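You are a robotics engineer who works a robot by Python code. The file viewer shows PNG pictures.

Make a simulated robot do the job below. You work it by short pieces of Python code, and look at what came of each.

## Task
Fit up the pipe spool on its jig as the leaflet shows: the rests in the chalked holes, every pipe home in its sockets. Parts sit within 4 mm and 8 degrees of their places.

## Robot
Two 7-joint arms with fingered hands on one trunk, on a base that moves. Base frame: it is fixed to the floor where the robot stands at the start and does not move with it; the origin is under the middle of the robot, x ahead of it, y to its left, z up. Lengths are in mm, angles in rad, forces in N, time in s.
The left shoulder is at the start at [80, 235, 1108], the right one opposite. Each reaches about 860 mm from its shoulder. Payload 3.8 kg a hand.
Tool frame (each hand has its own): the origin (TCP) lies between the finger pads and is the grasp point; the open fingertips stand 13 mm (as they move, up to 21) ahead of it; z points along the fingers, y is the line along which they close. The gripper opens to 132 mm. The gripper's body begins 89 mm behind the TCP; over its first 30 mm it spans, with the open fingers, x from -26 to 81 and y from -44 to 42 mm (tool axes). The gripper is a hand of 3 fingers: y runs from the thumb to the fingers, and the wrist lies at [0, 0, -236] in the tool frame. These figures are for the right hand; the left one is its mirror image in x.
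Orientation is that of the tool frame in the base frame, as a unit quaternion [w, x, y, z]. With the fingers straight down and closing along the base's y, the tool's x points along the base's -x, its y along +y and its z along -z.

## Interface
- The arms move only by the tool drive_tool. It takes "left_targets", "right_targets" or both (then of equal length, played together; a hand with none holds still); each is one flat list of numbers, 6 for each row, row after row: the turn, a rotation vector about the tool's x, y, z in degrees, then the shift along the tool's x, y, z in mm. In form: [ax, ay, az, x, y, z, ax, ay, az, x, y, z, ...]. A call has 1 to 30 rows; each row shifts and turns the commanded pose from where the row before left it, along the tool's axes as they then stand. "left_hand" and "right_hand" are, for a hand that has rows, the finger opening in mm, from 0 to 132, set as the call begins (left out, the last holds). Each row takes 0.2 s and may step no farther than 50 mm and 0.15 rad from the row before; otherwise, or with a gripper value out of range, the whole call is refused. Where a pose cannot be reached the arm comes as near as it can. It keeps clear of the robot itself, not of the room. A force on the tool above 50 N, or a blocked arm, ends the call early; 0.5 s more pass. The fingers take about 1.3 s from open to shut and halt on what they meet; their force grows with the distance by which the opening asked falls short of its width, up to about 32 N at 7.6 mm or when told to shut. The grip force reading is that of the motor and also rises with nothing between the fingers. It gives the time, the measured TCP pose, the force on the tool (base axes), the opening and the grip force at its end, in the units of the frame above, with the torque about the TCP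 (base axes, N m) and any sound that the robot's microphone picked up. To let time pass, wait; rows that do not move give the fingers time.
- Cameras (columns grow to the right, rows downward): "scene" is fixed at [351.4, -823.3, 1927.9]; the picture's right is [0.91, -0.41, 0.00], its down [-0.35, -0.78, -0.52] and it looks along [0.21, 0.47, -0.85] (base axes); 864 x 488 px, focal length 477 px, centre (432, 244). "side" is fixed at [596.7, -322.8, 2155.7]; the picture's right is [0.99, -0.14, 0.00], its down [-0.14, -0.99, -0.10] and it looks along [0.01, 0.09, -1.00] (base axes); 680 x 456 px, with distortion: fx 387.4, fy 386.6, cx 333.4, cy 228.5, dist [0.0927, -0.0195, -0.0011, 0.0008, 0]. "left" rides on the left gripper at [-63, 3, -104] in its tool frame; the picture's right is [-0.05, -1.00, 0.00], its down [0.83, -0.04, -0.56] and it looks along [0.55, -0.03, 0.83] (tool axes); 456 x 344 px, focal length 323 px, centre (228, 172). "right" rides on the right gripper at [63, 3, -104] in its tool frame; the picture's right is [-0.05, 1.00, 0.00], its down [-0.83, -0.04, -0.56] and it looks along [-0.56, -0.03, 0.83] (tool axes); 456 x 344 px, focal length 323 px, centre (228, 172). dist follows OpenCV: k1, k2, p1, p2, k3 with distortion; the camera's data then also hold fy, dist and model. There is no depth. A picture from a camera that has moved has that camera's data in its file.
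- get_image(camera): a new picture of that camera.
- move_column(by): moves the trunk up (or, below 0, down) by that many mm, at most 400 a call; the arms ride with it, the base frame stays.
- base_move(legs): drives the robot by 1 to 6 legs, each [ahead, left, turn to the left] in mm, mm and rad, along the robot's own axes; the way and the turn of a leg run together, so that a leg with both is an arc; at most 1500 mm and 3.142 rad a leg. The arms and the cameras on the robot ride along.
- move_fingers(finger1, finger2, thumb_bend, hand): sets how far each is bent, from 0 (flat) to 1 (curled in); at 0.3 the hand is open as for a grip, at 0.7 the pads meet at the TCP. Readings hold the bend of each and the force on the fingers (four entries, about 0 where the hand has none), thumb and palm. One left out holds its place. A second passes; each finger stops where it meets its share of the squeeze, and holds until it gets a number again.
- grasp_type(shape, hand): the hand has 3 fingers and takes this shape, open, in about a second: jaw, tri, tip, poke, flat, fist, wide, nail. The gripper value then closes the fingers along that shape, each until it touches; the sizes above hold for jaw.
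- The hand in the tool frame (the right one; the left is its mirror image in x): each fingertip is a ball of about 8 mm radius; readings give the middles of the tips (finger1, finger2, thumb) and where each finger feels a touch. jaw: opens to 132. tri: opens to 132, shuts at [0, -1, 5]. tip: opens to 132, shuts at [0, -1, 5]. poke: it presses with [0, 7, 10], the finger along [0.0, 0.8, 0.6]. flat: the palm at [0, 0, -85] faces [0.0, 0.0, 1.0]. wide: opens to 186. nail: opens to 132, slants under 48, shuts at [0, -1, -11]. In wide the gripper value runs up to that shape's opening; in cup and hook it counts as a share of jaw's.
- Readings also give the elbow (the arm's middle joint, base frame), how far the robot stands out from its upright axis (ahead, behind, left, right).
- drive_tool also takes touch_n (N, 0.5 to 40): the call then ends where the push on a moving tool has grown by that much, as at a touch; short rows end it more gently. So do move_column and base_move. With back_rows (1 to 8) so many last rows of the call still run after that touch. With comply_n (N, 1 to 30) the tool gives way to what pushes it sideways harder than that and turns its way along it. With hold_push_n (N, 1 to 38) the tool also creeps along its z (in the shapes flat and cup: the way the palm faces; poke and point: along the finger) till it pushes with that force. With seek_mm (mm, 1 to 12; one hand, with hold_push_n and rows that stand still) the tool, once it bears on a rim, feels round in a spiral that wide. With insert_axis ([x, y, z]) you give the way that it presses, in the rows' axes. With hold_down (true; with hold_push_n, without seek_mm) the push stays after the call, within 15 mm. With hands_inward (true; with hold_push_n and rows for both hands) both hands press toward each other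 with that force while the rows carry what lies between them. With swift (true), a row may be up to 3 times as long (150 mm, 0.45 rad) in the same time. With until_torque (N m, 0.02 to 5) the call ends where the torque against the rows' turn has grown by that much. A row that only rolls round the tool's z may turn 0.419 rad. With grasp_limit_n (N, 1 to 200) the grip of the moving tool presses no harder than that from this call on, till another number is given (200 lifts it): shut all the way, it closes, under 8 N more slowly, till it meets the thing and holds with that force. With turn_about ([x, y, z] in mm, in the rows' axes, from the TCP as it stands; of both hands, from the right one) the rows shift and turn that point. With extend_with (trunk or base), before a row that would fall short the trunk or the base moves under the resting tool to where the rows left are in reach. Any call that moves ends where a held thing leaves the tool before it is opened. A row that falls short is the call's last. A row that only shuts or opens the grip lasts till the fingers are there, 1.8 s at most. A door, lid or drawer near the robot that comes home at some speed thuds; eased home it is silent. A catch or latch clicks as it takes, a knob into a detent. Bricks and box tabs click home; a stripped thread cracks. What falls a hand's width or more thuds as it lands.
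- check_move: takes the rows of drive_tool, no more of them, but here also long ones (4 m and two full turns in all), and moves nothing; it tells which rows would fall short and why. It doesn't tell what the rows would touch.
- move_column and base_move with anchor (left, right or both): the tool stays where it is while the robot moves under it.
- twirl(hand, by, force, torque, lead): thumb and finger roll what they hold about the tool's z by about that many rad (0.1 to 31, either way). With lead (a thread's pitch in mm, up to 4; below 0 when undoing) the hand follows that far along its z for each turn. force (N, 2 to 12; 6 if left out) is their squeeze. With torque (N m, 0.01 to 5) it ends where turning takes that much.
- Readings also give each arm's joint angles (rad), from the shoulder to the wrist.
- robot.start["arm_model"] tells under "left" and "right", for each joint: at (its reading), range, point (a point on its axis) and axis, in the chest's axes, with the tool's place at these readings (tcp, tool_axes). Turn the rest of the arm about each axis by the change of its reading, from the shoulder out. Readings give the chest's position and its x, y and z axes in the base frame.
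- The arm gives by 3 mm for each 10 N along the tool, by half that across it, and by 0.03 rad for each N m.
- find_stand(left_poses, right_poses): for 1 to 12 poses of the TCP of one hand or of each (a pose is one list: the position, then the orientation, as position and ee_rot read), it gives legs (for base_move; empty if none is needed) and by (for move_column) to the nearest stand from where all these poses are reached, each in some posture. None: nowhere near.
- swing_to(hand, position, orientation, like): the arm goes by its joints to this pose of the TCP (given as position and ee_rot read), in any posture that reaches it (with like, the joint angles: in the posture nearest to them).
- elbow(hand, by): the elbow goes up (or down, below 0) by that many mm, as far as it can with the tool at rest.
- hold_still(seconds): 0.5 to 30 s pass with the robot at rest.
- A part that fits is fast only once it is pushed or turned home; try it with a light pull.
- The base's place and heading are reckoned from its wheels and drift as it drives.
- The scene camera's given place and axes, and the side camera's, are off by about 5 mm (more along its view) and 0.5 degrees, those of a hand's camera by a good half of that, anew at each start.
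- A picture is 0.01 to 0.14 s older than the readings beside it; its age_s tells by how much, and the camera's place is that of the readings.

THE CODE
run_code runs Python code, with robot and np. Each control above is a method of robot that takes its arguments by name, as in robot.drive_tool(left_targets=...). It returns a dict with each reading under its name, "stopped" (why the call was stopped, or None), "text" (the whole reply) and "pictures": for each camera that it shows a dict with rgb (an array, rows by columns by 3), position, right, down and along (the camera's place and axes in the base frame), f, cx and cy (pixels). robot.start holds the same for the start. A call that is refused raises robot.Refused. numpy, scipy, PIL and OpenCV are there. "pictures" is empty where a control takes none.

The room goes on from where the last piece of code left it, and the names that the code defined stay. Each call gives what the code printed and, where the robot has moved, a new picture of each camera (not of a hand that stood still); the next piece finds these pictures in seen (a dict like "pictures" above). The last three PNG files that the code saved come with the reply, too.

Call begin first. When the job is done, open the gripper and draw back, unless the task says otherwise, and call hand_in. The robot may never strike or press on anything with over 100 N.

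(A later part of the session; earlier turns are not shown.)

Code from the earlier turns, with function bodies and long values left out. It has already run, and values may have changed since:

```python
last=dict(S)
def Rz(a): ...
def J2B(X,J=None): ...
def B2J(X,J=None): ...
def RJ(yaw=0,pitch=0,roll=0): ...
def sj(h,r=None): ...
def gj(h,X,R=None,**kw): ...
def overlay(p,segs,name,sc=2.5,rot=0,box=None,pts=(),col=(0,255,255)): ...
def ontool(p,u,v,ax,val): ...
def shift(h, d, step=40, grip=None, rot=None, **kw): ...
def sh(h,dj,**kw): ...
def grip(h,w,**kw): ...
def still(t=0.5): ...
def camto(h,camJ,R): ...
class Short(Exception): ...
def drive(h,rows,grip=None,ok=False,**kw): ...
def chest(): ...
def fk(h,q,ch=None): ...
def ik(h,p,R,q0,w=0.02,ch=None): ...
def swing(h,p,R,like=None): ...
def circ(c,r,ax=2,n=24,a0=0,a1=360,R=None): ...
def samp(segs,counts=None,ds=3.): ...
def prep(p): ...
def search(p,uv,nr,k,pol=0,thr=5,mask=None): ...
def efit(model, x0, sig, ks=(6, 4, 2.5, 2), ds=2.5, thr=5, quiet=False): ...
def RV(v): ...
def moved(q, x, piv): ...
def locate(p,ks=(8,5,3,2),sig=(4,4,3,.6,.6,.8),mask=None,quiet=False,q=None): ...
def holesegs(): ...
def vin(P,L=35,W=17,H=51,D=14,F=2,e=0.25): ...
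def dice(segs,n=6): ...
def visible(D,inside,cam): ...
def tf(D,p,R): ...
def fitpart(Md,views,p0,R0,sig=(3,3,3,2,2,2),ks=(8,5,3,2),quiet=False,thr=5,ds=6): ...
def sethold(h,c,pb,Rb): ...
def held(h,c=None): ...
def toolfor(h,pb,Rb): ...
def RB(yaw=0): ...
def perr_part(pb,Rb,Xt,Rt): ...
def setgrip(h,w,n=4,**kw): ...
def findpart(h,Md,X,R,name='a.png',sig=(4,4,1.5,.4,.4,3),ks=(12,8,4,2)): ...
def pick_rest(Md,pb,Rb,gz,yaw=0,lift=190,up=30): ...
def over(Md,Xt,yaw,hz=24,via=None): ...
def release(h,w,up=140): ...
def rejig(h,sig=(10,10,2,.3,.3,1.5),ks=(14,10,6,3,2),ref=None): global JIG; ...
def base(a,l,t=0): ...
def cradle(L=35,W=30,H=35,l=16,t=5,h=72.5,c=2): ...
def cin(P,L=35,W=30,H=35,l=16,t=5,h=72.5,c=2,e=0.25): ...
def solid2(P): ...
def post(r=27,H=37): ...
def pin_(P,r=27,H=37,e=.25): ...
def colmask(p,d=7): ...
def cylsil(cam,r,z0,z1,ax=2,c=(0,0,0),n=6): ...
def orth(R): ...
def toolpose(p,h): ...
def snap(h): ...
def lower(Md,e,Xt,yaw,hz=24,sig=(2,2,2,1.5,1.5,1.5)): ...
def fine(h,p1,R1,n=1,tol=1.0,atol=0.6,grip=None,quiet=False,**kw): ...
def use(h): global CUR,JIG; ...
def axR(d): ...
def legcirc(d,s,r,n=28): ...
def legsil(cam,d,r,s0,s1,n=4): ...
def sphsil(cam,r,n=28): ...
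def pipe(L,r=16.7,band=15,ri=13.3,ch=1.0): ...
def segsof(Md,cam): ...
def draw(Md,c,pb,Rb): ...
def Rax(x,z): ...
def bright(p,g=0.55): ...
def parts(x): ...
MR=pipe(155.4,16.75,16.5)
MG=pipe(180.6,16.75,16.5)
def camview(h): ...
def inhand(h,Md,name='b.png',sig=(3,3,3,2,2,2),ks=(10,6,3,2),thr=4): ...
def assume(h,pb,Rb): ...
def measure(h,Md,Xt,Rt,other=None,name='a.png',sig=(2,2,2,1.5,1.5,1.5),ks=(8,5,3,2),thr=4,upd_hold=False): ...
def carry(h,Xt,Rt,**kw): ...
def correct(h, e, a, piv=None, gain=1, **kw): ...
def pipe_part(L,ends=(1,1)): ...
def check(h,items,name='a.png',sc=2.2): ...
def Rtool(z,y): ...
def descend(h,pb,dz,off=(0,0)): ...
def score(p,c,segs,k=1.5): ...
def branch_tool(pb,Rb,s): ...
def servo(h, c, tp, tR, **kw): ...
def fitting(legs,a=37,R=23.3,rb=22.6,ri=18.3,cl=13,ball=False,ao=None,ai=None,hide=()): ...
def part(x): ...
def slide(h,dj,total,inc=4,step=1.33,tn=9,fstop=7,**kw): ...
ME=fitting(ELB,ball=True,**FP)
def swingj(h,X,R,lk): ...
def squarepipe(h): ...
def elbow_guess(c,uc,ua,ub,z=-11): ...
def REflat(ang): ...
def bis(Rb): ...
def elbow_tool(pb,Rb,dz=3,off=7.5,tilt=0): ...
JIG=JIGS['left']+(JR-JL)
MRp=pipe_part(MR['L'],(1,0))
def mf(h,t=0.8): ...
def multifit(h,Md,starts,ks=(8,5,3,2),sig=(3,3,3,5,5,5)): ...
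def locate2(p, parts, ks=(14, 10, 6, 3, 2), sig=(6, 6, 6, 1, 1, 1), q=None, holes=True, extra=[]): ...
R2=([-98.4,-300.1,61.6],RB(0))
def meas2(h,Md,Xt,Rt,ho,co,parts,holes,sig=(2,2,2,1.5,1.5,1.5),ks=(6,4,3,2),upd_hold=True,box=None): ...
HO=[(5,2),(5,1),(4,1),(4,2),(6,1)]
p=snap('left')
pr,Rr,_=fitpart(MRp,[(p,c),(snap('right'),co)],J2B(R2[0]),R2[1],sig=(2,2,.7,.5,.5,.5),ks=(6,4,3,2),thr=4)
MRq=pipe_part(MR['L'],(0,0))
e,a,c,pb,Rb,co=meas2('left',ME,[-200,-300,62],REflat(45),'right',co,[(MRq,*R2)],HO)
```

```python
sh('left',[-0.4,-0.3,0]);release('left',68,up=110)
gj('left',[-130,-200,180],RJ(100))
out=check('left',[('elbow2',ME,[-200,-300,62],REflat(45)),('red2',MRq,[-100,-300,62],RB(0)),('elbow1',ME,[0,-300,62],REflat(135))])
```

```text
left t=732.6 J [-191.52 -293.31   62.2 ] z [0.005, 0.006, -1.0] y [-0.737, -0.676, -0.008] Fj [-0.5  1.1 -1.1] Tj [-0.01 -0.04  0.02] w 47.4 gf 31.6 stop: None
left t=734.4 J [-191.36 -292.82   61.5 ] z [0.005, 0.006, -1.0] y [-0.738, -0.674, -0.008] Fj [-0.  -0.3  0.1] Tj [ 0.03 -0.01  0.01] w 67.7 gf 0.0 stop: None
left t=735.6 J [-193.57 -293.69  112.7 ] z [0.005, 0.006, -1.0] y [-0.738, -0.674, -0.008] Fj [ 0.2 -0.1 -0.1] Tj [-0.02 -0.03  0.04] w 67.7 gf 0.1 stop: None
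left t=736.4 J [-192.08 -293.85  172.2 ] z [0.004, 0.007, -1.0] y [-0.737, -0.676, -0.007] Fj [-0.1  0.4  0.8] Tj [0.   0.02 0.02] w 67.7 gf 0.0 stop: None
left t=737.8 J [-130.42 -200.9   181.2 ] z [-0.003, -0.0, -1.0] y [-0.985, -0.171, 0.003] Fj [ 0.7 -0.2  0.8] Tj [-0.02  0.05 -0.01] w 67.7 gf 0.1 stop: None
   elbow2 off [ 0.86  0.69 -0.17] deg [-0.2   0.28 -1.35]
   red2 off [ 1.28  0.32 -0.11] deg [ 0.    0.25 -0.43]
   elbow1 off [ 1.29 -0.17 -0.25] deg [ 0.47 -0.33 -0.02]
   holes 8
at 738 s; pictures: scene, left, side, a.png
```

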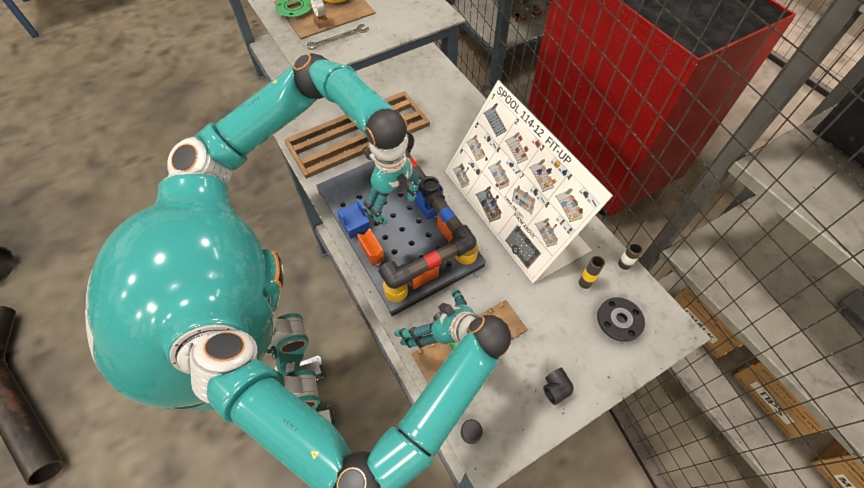

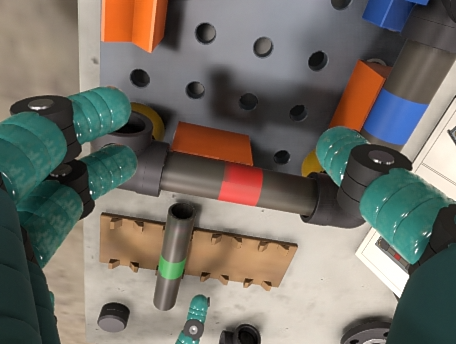

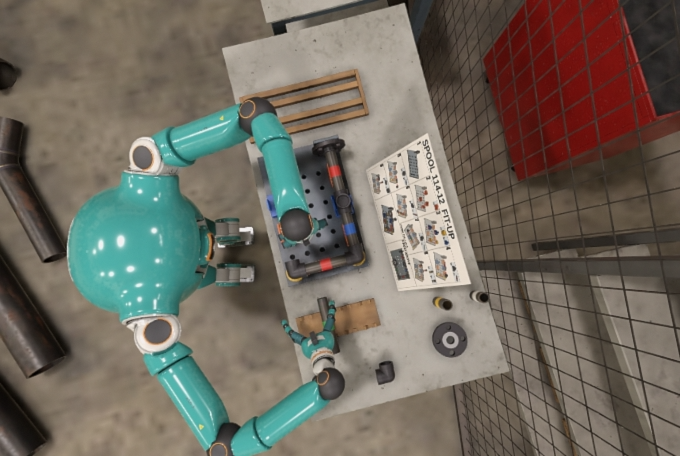

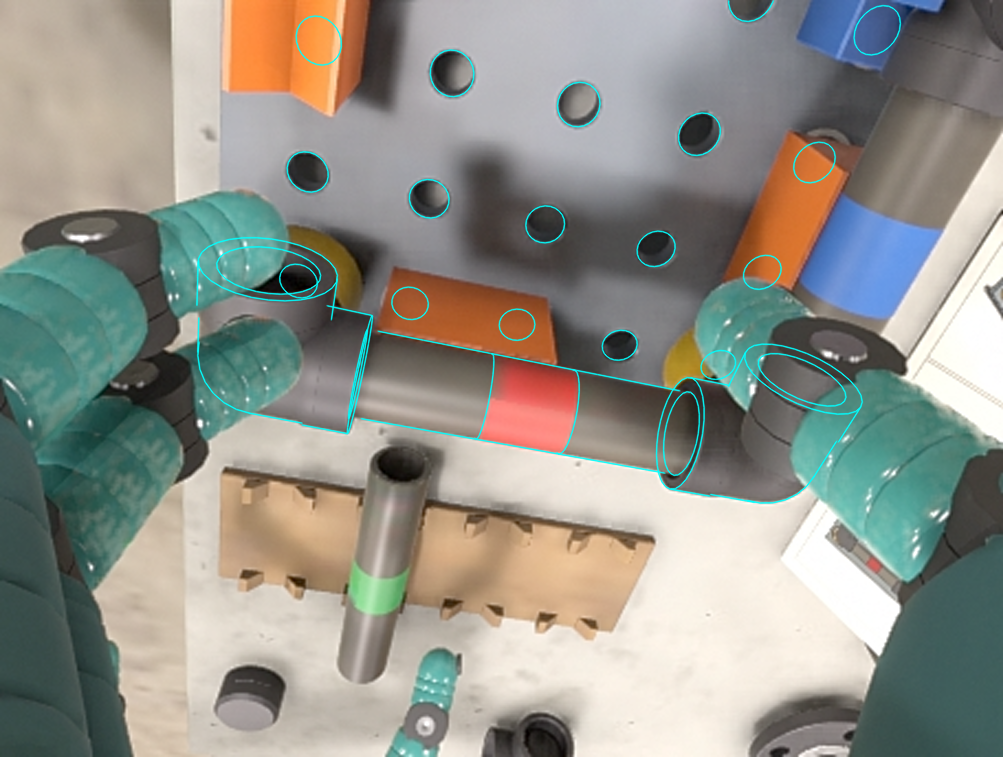

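```python
gj('left',[-60,40,190],RJ(60))
use('right')
gj('right',[-143,-460,150],RJ(80),grip=46);gj('right',[-143,-480,150],RJ(0));gj('right',[-143,-489,110],RJ(-90));print(last['right_joint angles'])
pb,Rb=findpart('right',MG,[-143,-489,-10],RB(-90),name='b.png')
X=B2J(pb);gj('right',[X[0],X[1],40],RJ(-90),step=20,touch_n=6)
pb,Rb=findpart('right',MG,X,Rb)
```

```text
left t=740.1 J [-60.97  41.58 187.  ] z [-0.003, -0.008, -1.0] y [-0.864, 0.503, -0.002] Fj [-0.9  0.7  0.8] Tj [-0.   -0.03 -0.04] w 67.7 gf 0.1 stop: None
right t=741.8 J [-142.15 -460.53  148.45] z [-0.003, 0.0, -1.0] y [-0.985, 0.172, 0.003] Fj [-1.2 -0.1  0.3] Tj [-0.01 -0.01  0.02] w 51.1 gf 0.1 stop: None
right t=744.6 J [-143.2  -479.15  149.65] z [-0.002, 0.002, -1.0] y [0.0, 1.0, 0.002] Fj [-0.9 -0.7  0. ] Tj [-0.02  0.01  0.  ] w 46.6 gf 0.1 stop: None
right t=747.6 J [-141.98 -490.19  111.75] z [-0.0, -0.003, -1.0] y [1.0, 0.001, -0.0] Fj [0.3 0.6 0.2] Tj [ 0.03 -0.02  0.  ] w 46.6 gf 0.1 stop: None
[2.039, 1.34, -1.34, 1.67, 1.841, -1.669, 0.574]
  fit n=69 med|e|=0.24 inl=0.99 [-0.34 -0.02 -0.17  0.09  0.01  0.16]
  found [-144.73 -488.91  -10.38] [  0.27   0.27 -90.44]
right t=751.6 J [-144.74 -489.64   39.75] z [0.001, -0.001, -1.0] y [1.0, 0.005, 0.001] Fj [-0.1 -0.1  0. ] Tj [-0.03  0.01  0.02] w 46.6 gf 0.1 stop: None
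  fit n=74 med|e|=0.26 inl=0.97 [-0.07  0.04 -0.03  0.06  0.01  0.06]
  found [-144.97 -488.65  -10.15] [  0.57   0.57 -90.12]
at 752 s; pictures: scene, right, left, side, b.png, a.png
```

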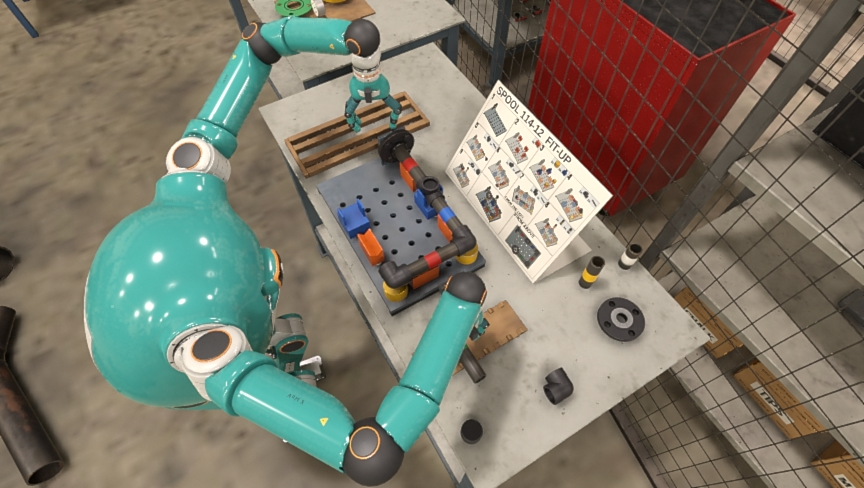

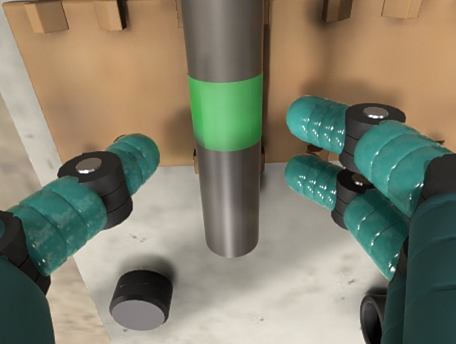

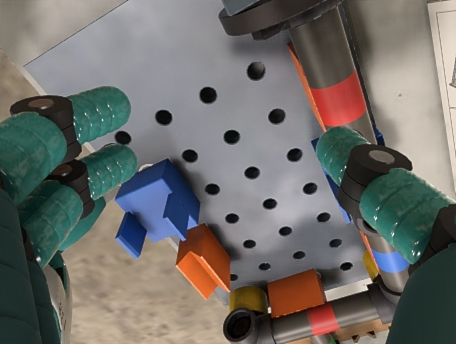

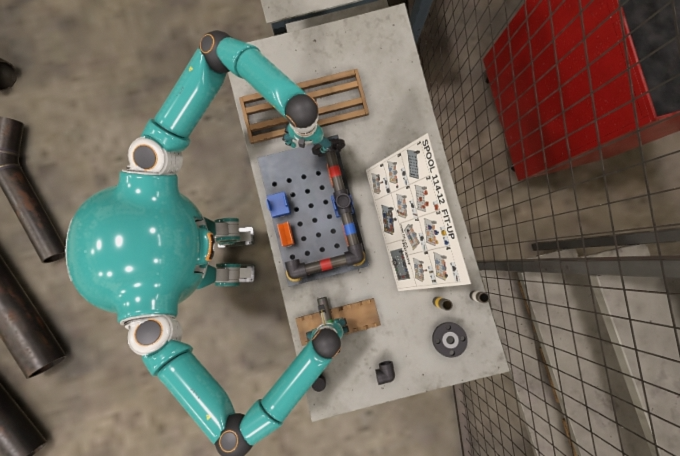

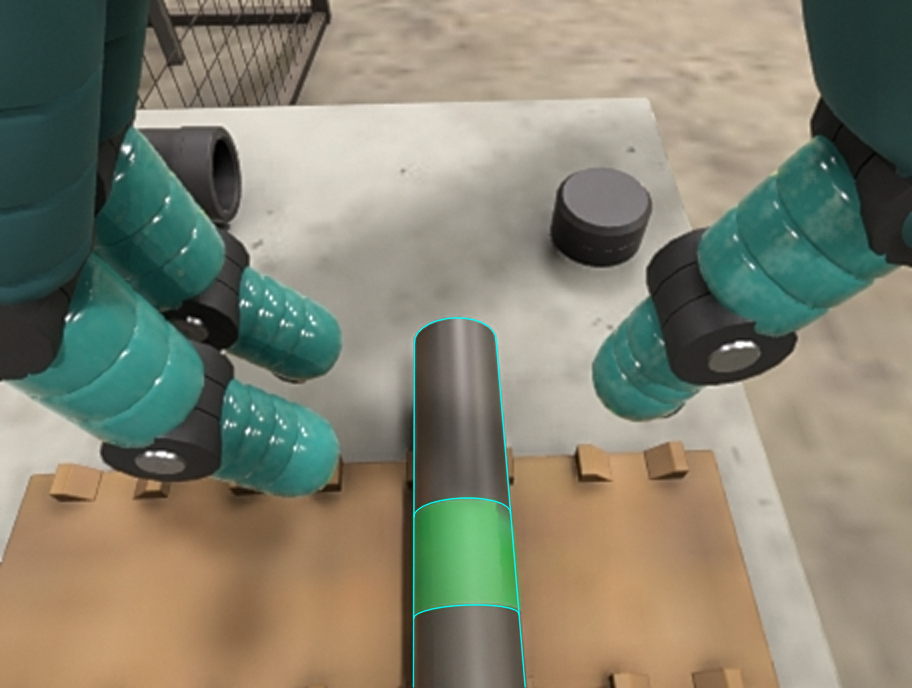

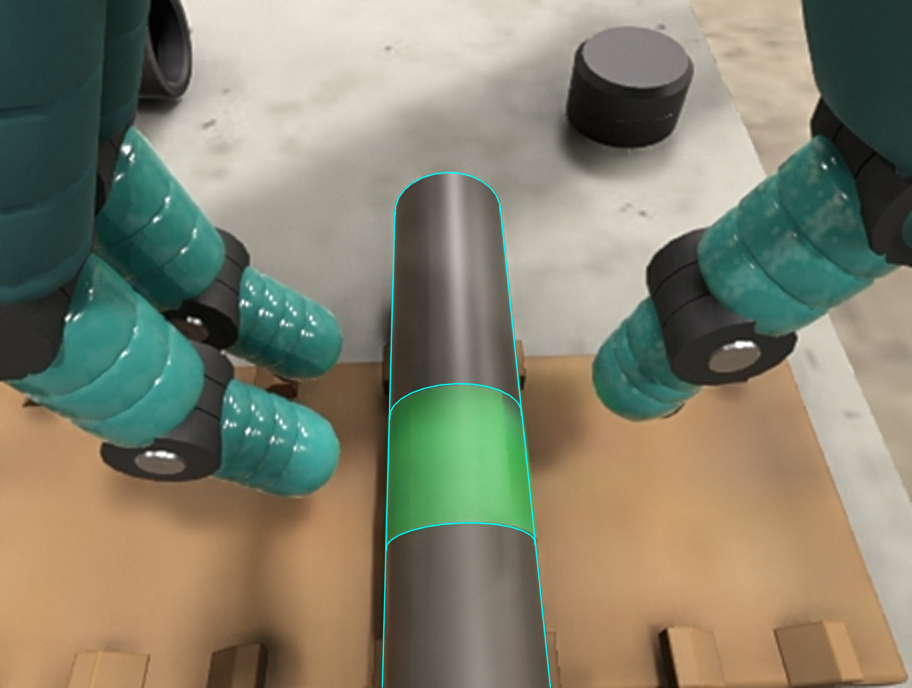

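```python
descend('right',pb,4.5);grip('right',0);assume('right',pb,Rb)
sh('right',[0,0,40],step=10);sh('right',[0,0,115])
inhand('right',MG);squarepipe('right')
carry('right',[-200,-165,140],RB(-90));print(last['right_joint angles'])
e,a,c,pb,Rb=measure('right',MG,[-200,-165,140],RB(-90),upd_hold=True);squarepipe('right')
correct('right',e*[1,1,0],[a[0],0,a[2]])
sh('right',[0,0,-(140+e[2]-69)],step=10,touch_n=6)
e,a,c,pb,Rb=measure('right',MG,[-200,-165,69],RB(-90),upd_hold=True);squarepipe('right')
```

```text
right t=752.1 J [-144.09 -487.7    40.55] z [0.001, -0.001, -1.0] y [1.0, 0.005, 0.001] Fj [-0.1  0.5  0.2] Tj [ 0.01 -0.02  0.  ] w 46.6 gf 0.1 stop: None
right t=754.2 J [-144.24 -488.09   -3.75] z [0.001, -0.001, -1.0] y [1.0, 0.005, 0.001] Fj [ 0.1 -0.  -0.2] Tj [-0.01  0.02  0.  ] w 46.6 gf 0.0 stop: None
right t=755.7 J [-144.86 -488.21   -5.05] z [-0.001, -0.001, -1.0] y [1.0, 0.005, -0.002] Fj [0.9 1.7 0.2] Tj [ 0.01 -0.01  0.02] w 29.9 gf 32.1 stop: None
   tips [[12.2, 23.5, 4.8], [-12.3, 22.1, 4.9], [0.0, -21.0, 2.6]] [15.1, 15.1, 0.0, 0.1, 29.8, 0.0]
right t=756.9 J [-143.99 -487.72   36.15] z [0.001, -0.001, -1.0] y [1.0, 0.005, 0.001] Fj [ 0.2 -0.9 -2.8] Tj [0.   0.01 0.  ] w 29.9 gf 32.3 stop: None
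right t=758.0 J [-144.59 -486.93  151.25] z [-0.001, 0.002, -1.0] y [1.0, -0.0, -0.001] Fj [-0.4  0.2 -4.6] Tj [-0.   -0.01 -0.01] w 29.9 gf 32.7 stop: None
  fit n=62 med|e|=0.20 inl=0.92 [ 0.06 -0.09 -0.11 -0.03 -0.   -0.01]
  in hand [-0.97  0.32  4.72] [[-1.0, -0.004, -0.009], [-0.004, 1.0, -0.002], [0.009, -0.002, -1.0]]
right t=761.4 J [-200.14 -165.28  143.55] z [0.004, -0.004, -1.0] y [1.0, 0.005, 0.004] Fj [ 0.3  0.2 -3.4] Tj [ 0.03 -0.01  0.01] w 29.6 gf 32.2 stop: None
[2.349, 0.693, -1.293, 1.761, 1.995, -1.625, 1.381]
  fit n=80 med|e|=0.25 inl=0.95 [ 1.5  -1.89  1.39 -0.07 -0.23 -0.07]
  fit n=63 med|e|=0.30 inl=0.87 [ 0.02  0.08  0.07  0.04  0.01 -0.05]
  part off target [-0.84 -2.63  0.74] deg [ 0.47 -0.29  0.04] holes 6 in hand [-0.47  0.46  4.11]
  in hand [-0.47  0.46  4.11] [[-1.0, -0.005, -0.014], [-0.005, 1.0, -0.0], [0.014, -0.0, -1.0]]
right t=763.3 J [-201.61 -163.38  144.05] z [-0.002, -0.013, -1.0] y [1.0, 0.005, -0.002] Fj [ 0.6  0.  -3.8] Tj [ 0.    0.01 -0.01] w 29.6 gf 31.7 stop: None
right t=766.7 J [-199.99 -163.28   72.45] z [-0.002, -0.013, -1.0] y [1.0, 0.005, -0.002] Fj [ 0.1  0.4 -4.7] Tj [-0.02 -0.02 -0.03] w 29.7 gf 32.0 stop: None
  fit n=35 med|e|=0.28 inl=0.91 [ 1.46 -2.72  0.86 -0.05 -0.03 -0.06]
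  fit n=66 med|e|=0.26 inl=0.89 [0.03 0.04 0.1  0.05 0.01 0.01]
  part off target [-0.07 -0.94  0.02] deg [-0.12  0.16  0.14] holes 5 in hand [0.03 0.42 3.35]
  in hand [0.03 0.42 3.35] [[-1.0, -0.005, -0.01], [-0.005, 1.0, -0.0], [0.01, -0.0, -1.0]]
at 767 s; pictures: scene, right, side, b.png, a.png
```

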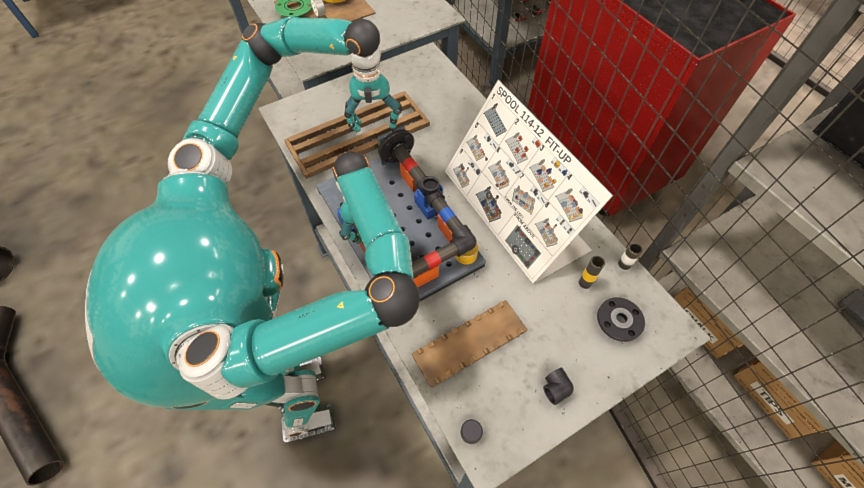

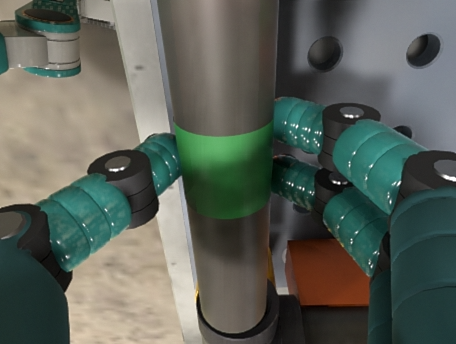

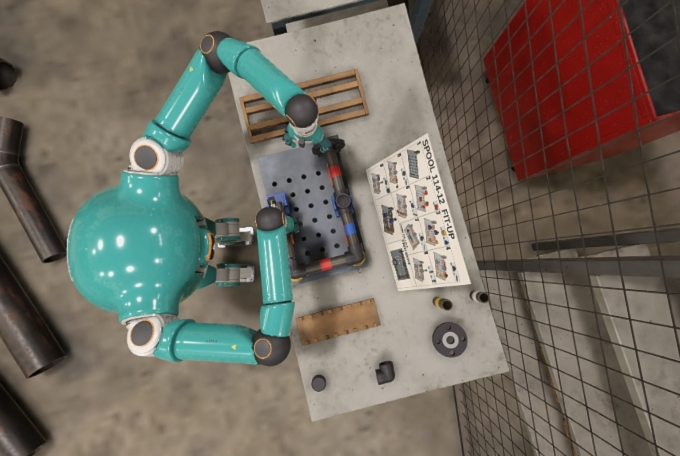

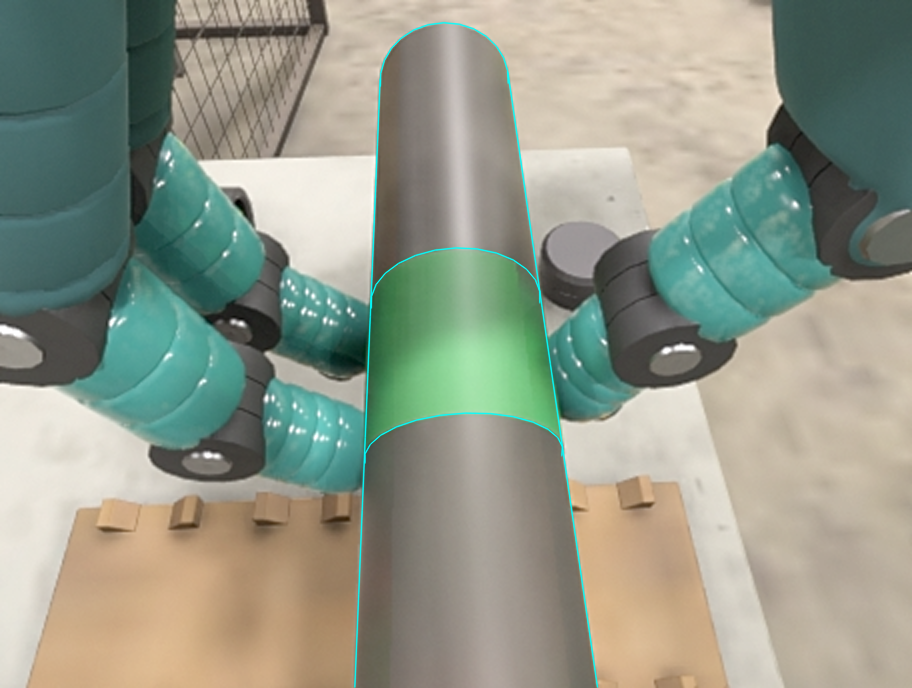

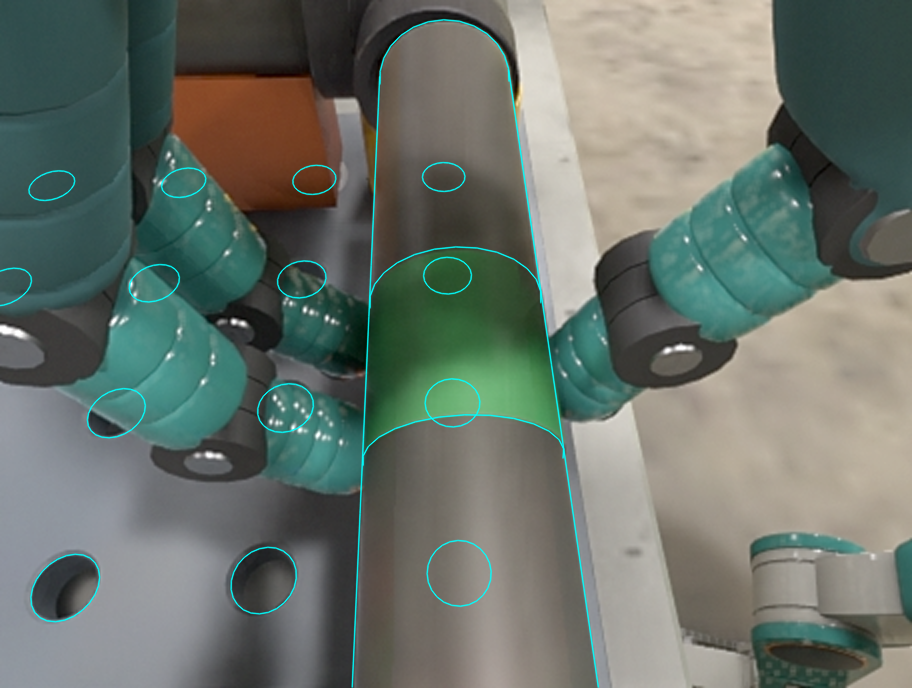

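```python
sh('right',[0.3,0,-5],step=2.5,touch_n=4,ok=True)
sh('right',[0,0,-3],step=0.7,touch_n=2,ok=True)
e,a,c,pb,Rb=measure('right',MG,[-200,-165,62],RB(-90));print(mf('right'))
p=snap('right')
pe,Re,s=fitpart(ME,[(p,c)],J2B([-199,-299.3,61.8]),REflat(44),sig=(2,1,.7,1,1,1),ks=(6,4,3,2),thr=3)
print('mouth',B2J(pe+Re[:,2]*36.3),'pipe end',B2J(pb+Rb[:,0]*90.3))
overlay(bright(c,.6),list(s[0])+list(draw(MG,c,pb,Rb)),'b.png',4,180,box=(130,230,350,344));
```

```text
right t=768.2 J [-199.44 -163.76   65.25] z [-0.002, -0.013, -1.0] y [1.0, 0.005, -0.002] Fj [-0.1  0.2 -3.9] Tj [-0.04  0.01  0.  ] w 29.7 gf 32.3 stop: None
right t=770.0 J [-200.23 -162.85   65.55] z [-0.002, -0.013, -1.0] y [1.0, 0.005, -0.002] Fj [-0.2 -0.7 -1.8] Tj [0.02 0.02 0.  ] w 29.7 gf 32.1 stop: stopped in row 5 (right hand): the force on the tool changed by as much as was asked; the commanded pose now lies on the row's line, as far along as the tool got
  fit n=41 med|e|=0.26 inl=0.93 [ 2.73 -2.42  1.34 -0.07 -0.14  0.  ]
  fit n=65 med|e|=0.24 inl=0.95 [ 0.05 -0.11 -0.15 -0.03 -0.    0.01]
  part off target [ 0.35 -1.09 -0.55] deg [-0.12  0.01 -0.08] holes 5 in hand [-0.17  0.35  3.68]
[-0.2   0.06 -2.97]
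  fit n=36 med|e|=0.24 inl=0.89 [-0.09  0.09  0.06  0.1   0.05 -0.09]
mouth [-197.91 -262.86   62.57] pipe end [-199.77 -256.39   61.65]
at 771 s; pictures: scene, right, side, a.png, b.png
```

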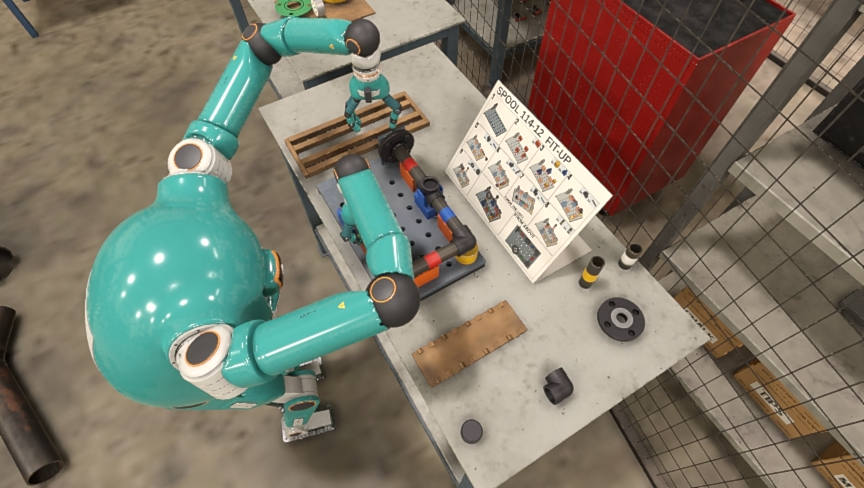

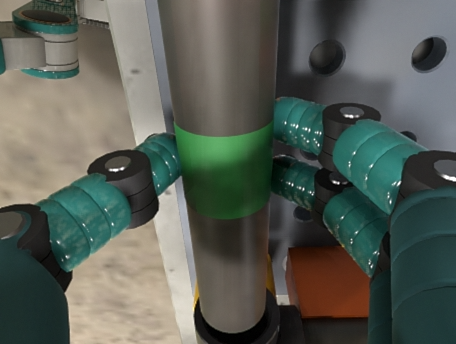

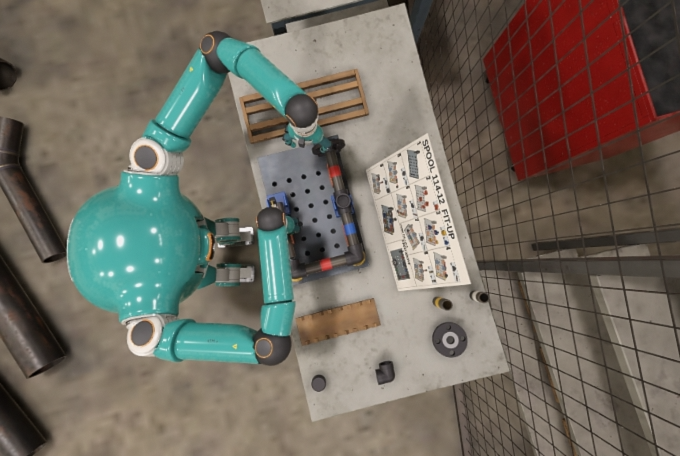

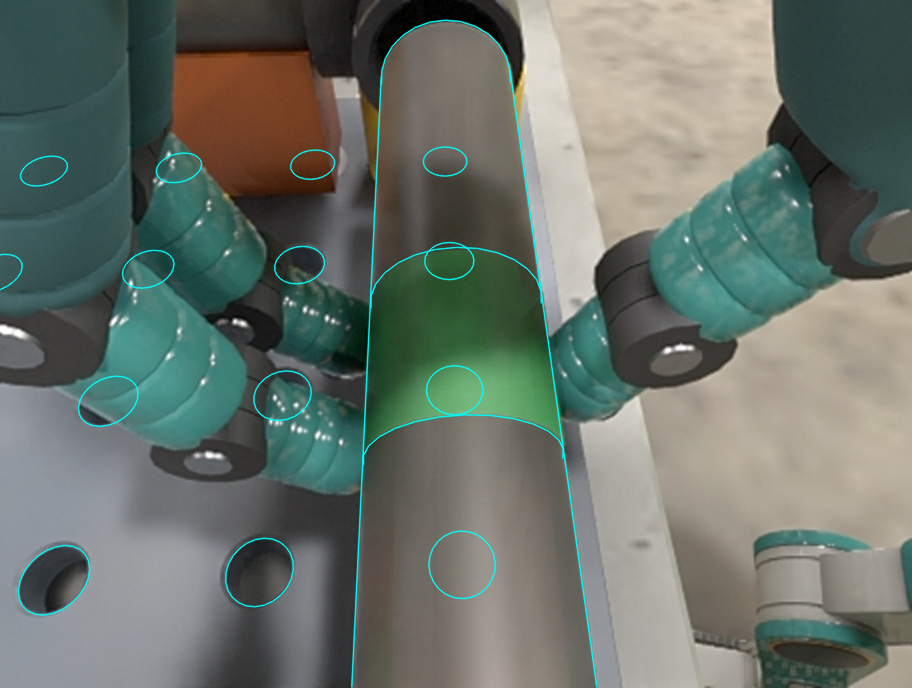

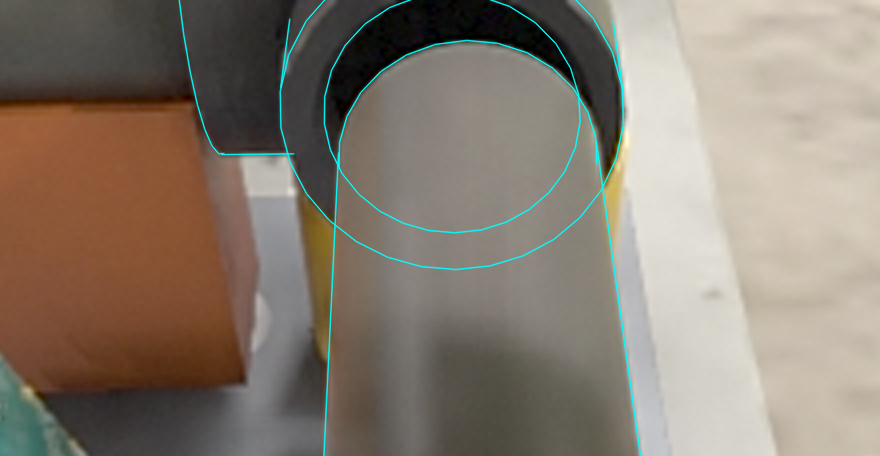

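```python
shift('right',Rz(JIG[3])@np.array([0.2,0,0.7]),rot=np.radians([0,0,0.75]));sj('right')
slide('right',[0,-1,0],13,inc=3.25,step=1,fstop=2,tn=3)
print(mf('right'))
MGp=pipe_part(MG['L'],(1,0))
e,a,c,pb,Rb=measure('right',MGp,[-200,-187.5,62],RB(-90))
p=snap('right')
pe,Re,s=fitpart(ME,[(p,c)],J2B([-199,-299.3,61.8]),REflat(44),sig=(2,1,.7,1,1,1),ks=(6,4,3,2),thr=3)
print('mouth',B2J(pe+Re[:,2]*36.3),'pipe end',B2J(pb+Rb[:,0]*90.3))
overlay(bright(c,.6),list(s[0]),'b.png',4,180,box=(130,230,350,344));
```

```text
right t=771.9 J [-198.93 -162.91   65.55] z [-0.001, -0.011, -1.0] y [1.0, 0.017, -0.001] Fj [-1.   0.  -3.7] Tj [-0.03  0.02  0.01] w 29.7 gf 31.9 stop: None
right t=773.4 J [-199.09 -165.72   65.35] z [-0.002, -0.013, -1.0] y [1.0, 0.018, -0.002] Fj [ 0.1  0.2 -3.9] Tj [ 0.01 -0.   -0.04] w 29.7 gf 31.9 stop: None
right t=774.5 J [-198.81 -169.08   65.85] z [-0.002, -0.013, -1.0] y [1.0, 0.018, -0.002] Fj [-0.7 -0.1 -2.9] Tj [-0.04 -0.03 -0.02] w 29.7 gf 31.8 stop: None
right t=775.6 J [-198.61 -171.52   65.55] z [-0.002, -0.013, -1.0] y [1.0, 0.018, -0.002] Fj [-0.3 -0.2 -3.8] Tj [ 0.02 -0.03  0.  ] w 29.7 gf 32.0 stop: None
right t=776.8 J [-199.25 -174.16   66.05] z [-0.002, -0.01, -1.0] y [1.0, 0.018, -0.002] Fj [-1.   1.9 -3.7] Tj [ 0.04  0.   -0.04] w 29.7 gf 32.0 stop: None
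  commanded 13.0
[-1.1   1.46 -3.3 ]
  fit n=41 med|e|=0.29 inl=0.95 [ 2.95 -1.33  0.66 -0.01 -0.1  -0.04]
  fit n=33 med|e|=0.21 inl=0.94 [-0.04  0.03 -0.13  0.22  0.03 -0.05]
  part off target [ 1.18  9.28 -0.07] deg [0.47 0.12 0.45] holes 6 in hand [-0.05  0.16  4.01]
  fit n=51 med|e|=0.26 inl=0.84 [ 0.03 -0.02  0.13  0.35  0.28 -0.02]
mouth [-198.21 -263.32   63.23] pipe end [-198.11 -268.52   61.19]
at 778 s; pictures: scene, right, side, a.png, b.png
```

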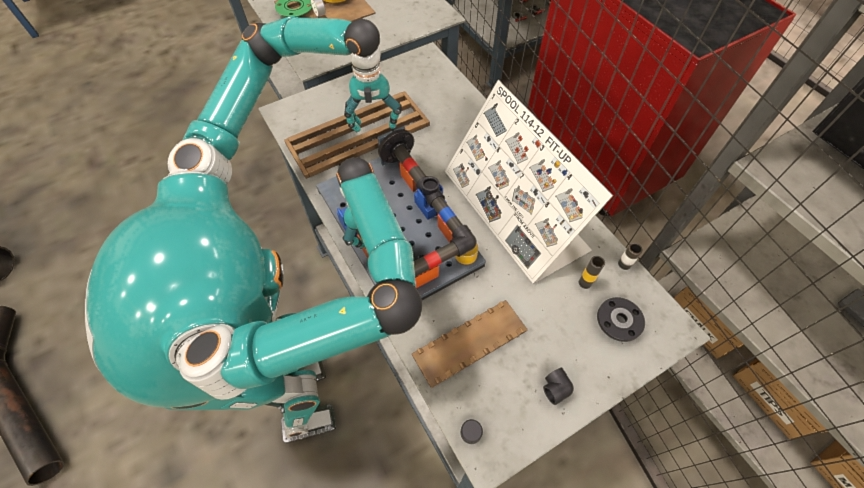

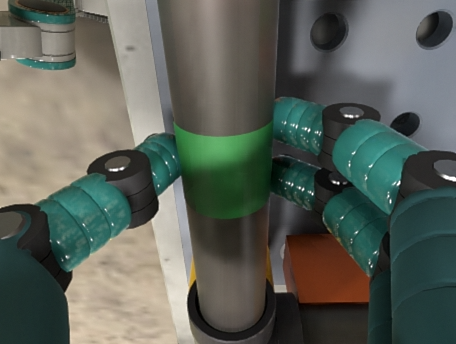

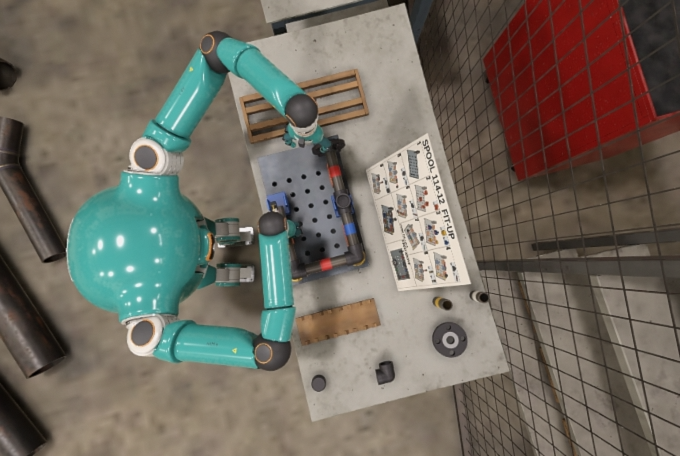

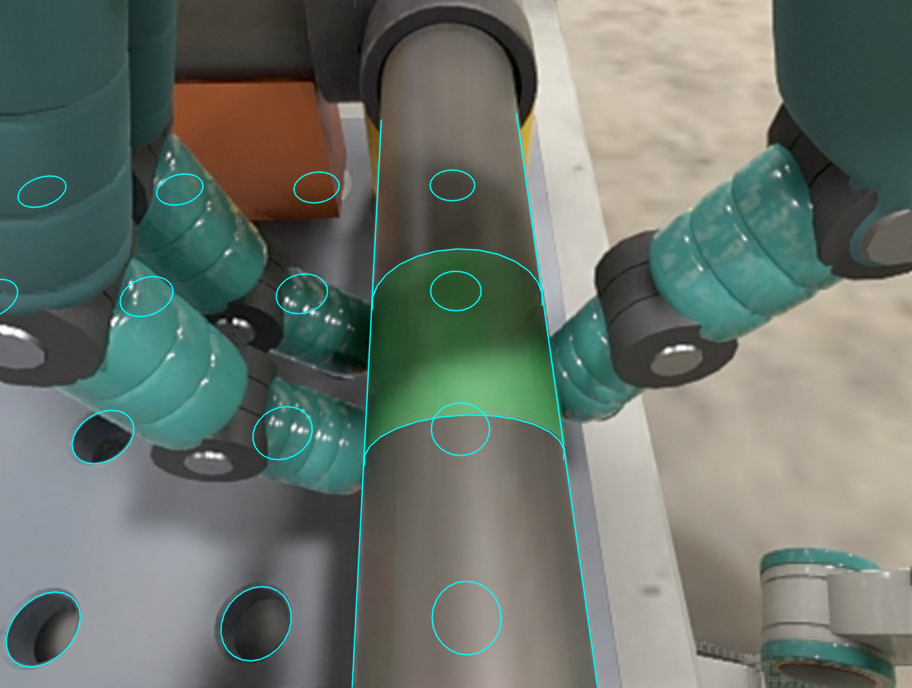

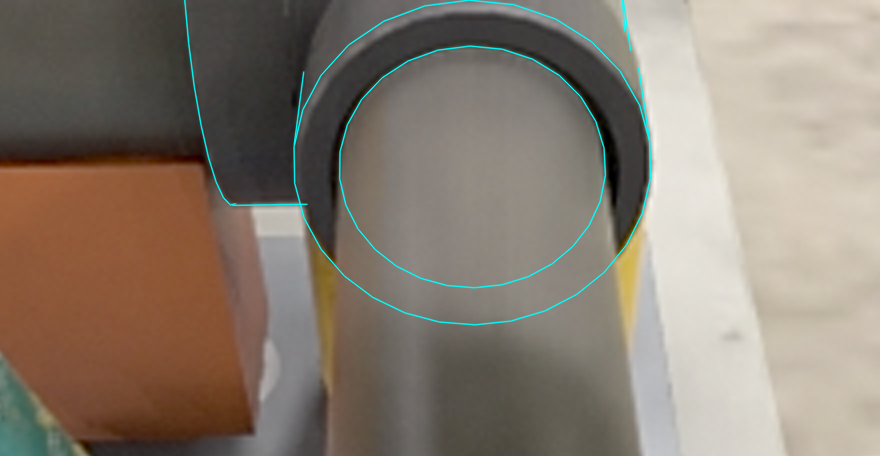

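```python
shift('right',Rz(JIG[3])@np.array([-0.6,0,-0.2]),rot=np.radians([0,0,-0.6]));sj('right');print(mf('right'))
for k in range(4):
    sh('right',[0,-2,0],step=0.7,touch_n=3,ok=True);f=mf('right',0.5);print('   ',f)
    if f[1]>2.5:break
e,a,c,pb,Rb=measure('right',MGp,[-200,-187.5,62],RB(-90))
p=snap('right')
pe,Re,s=fitpart(ME,[(p,c)],J2B([-199.5,-300,61.8]),REflat(45),sig=(2,1,.7,1,1,1),ks=(5,4,3,2),thr=3)
print('mouth',B2J(pe+Re[:,2]*36.3),'pipe end',B2J(pb+Rb[:,0]*90.3))
overlay(bright(c,.6),list(s[0]),'b.png',4,180,box=(130,230,350,344));
```

```text
right t=778.8 J [-201.07 -175.75   65.45] z [0.002, -0.011, -1.0] y [1.0, 0.011, 0.002] Fj [ 0.9 -0.2 -3.2] Tj [ 0.01 -0.01  0.02] w 29.7 gf 31.8 stop: None
[ 0.7   0.   -3.84]
right t=780.4 J [-198.96 -178.23   66.45] z [0.002, -0.011, -1.0] y [1.0, 0.011, 0.002] Fj [ 0.2  0.3 -4.6] Tj [0.03 0.01 0.01] w 29.7 gf 32.0 stop: None
    [ 0.06  0.2  -4.43]
right t=782.0 J [-200.07 -179.81   65.25] z [0.002, -0.011, -1.0] y [1.0, 0.011, 0.002] Fj [-0.5  1.3 -4. ] Tj [ 0.04  0.02 -0.03] w 29.7 gf 31.6 stop: None
    [-0.02  0.3  -4.26]
right t=783.4 J [-199.54 -181.99   65.35] z [0.002, -0.011, -1.0] y [1.0, 0.011, 0.002] Fj [-0.3 -0.3 -4.4] Tj [0.03 0.02 0.03] w 29.7 gf 32.5 stop: None
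    [ 0.13 -0.21 -4.58]
right t=784.8 J [-200.2  -184.02   65.85] z [0.002, -0.011, -1.0] y [1.0, 0.011, 0.002] Fj [ 0.2 -0.  -4.4] Tj [0.03 0.01 0.02] w 29.7 gf 31.6 stop: None
    [ 0.48  0.14 -4.02]
  fit n=39 med|e|=0.31 inl=0.92 [ 2.42 -2.18  1.39 -0.02 -0.14 -0.12]
  fit n=34 med|e|=0.19 inl=0.91 [ 0.03 -0.07 -0.26  0.18  0.02  0.01]
  part off target [-0.13  0.68 -0.46] deg [ 0.76 -0.22  0.42] holes 5 in hand [-0.28 -0.04  4.36]
  fit n=61 med|e|=0.45 inl=0.72 [ 0.06 -0.09  0.1   0.12  0.07  0.19]
mouth [-199.15 -263.77   62.06] pipe end [-199.46 -277.11   60.34]
at 786 s; pictures: scene, right, side, a.png, b.png
```

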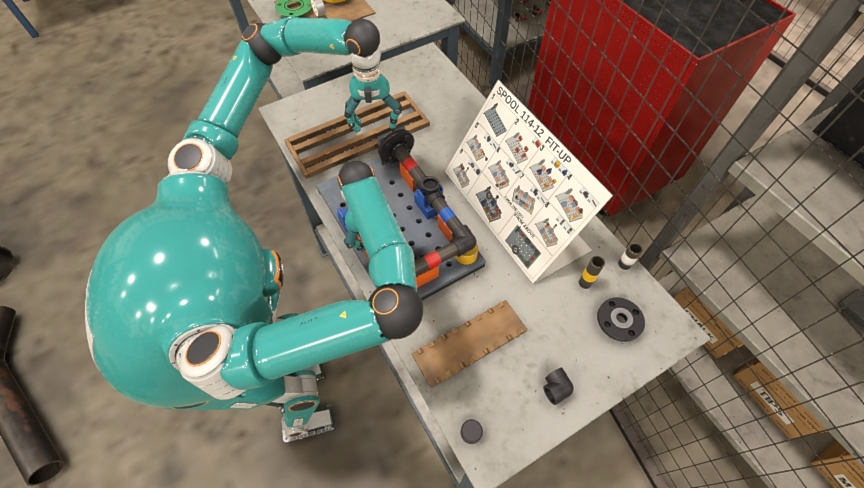

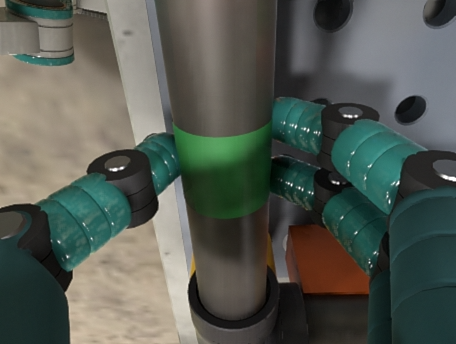

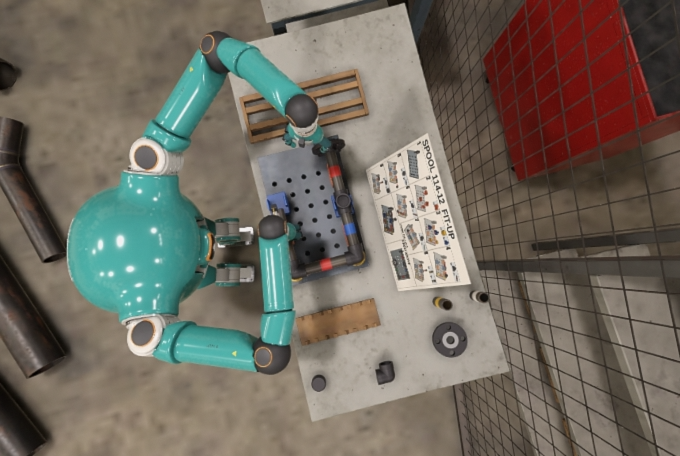

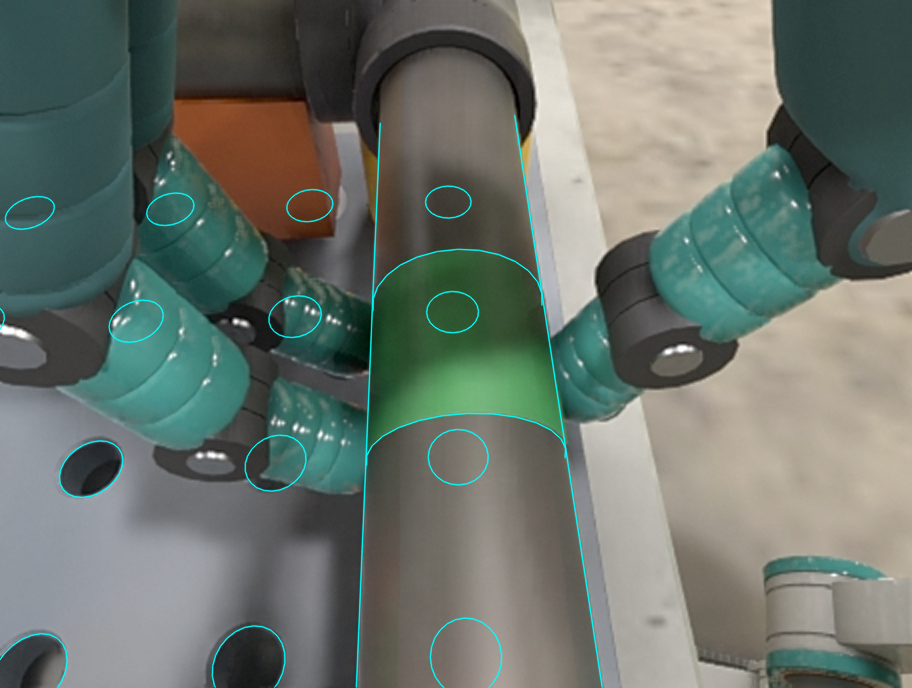

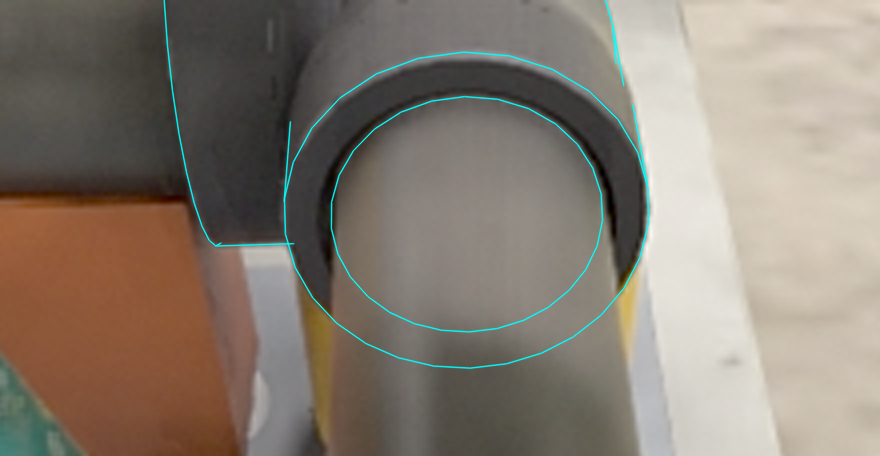

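```python
for k in range(3):
    sh('right',[0,-0.55,0],touch_n=3,ok=True);f=mf('right',0.8);print('   ',f)
    if f[1]>0.9:break
sh('right',[0,0,-0.5],touch_n=3,ok=True);print(mf('right'))
release('right',46,up=115)
gj('right',[-150,-210,180],RJ(-40),grip=110)
out=check('right',[('green',MGp,[-200,-187.5,62],RB(-90)),('elbow2',ME,[-200,-300,62],REflat(45)),('red2',MRq,[-100,-300,62],RB(0)),('elbow1',ME,[0,-300,62],REflat(135))])
```

```text
right t=786.5 J [-200.25 -184.42   65.25] z [0.002, -0.011, -1.0] y [1.0, 0.011, 0.002] Fj [ 0.7 -0.2 -3.4] Tj [-0.01 -0.01 -0.02] w 28.7 gf 31.9 stop: None
    [ 0.95  0.42 -3.12]
right t=787.7 J [-200.25 -184.42   65.15] z [0.002, -0.011, -1.0] y [1.0, 0.011, 0.002] Fj [-0.6 -1.3 -3.6] Tj [0.04 0.01 0.02] w 28.7 gf 32.5 stop: None
    [ 0.4  -0.21 -3.59]
right t=788.9 J [-199.41 -184.93   65.35] z [0.002, -0.011, -1.0] y [1.0, 0.011, 0.002] Fj [ 1.   1.1 -3.6] Tj [ 0.01 -0.02  0.01] w 28.8 gf 32.2 stop: None
    [ 1.21  0.46 -3.17]
right t=790.1 J [-199.41 -184.93   65.35] z [0.002, -0.011, -1.0] y [1.0, 0.011, 0.002] Fj [ 1.  -0.3 -3.4] Tj [0.04 0.02 0.05] w 28.8 gf 32.4 stop: None
[ 1.24  0.49 -3.05]
right t=792.7 J [-199.51 -184.92   65.25] z [0.002, -0.011, -1.0] y [1.0, 0.011, 0.002] Fj [-0.5 -0.   0.1] Tj [ 0.    0.01 -0.03] w 45.9 gf 0.0 stop: None
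right t=794.0 J [-198.48 -185.55  115.35] z [0.002, -0.011, -1.0] y [1.0, 0.011, 0.002] Fj [0.5 0.  0.1] Tj [ 0.03 -0.01  0.01] w 45.9 gf 0.1 stop: None
right t=794.9 J [-199.76 -185.29  181.35] z [0.002, -0.011, -1.0] y [1.0, 0.011, 0.002] Fj [-0.5  0.1  0.6] Tj [-0.   -0.01  0.  ] w 45.9 gf 0.0 stop: None
right t=796.7 J [-149.71 -210.29  180.35] z [-0.002, -0.004, -1.0] y [0.644, 0.765, -0.004] Fj [ 1.1 -0.2  0.2] Tj [-0.01 -0.03  0.  ] w 109.3 gf 0.1 stop: None
   green off [ 0.26  0.   -0.07] deg [0.13 0.   0.35]
   elbow2 off [ 1.23 -0.21 -0.19] deg [-0.23 -0.21  0.48]
   red2 off [ 1.58  0.35 -0.13] deg [-0.    0.29 -0.37]
   elbow1 off [ 1.    0.06 -0.41] deg [ 0.48  0.18 -0.1 ]
   holes 11
at 797 s; pictures: scene, right, side, a.png
```

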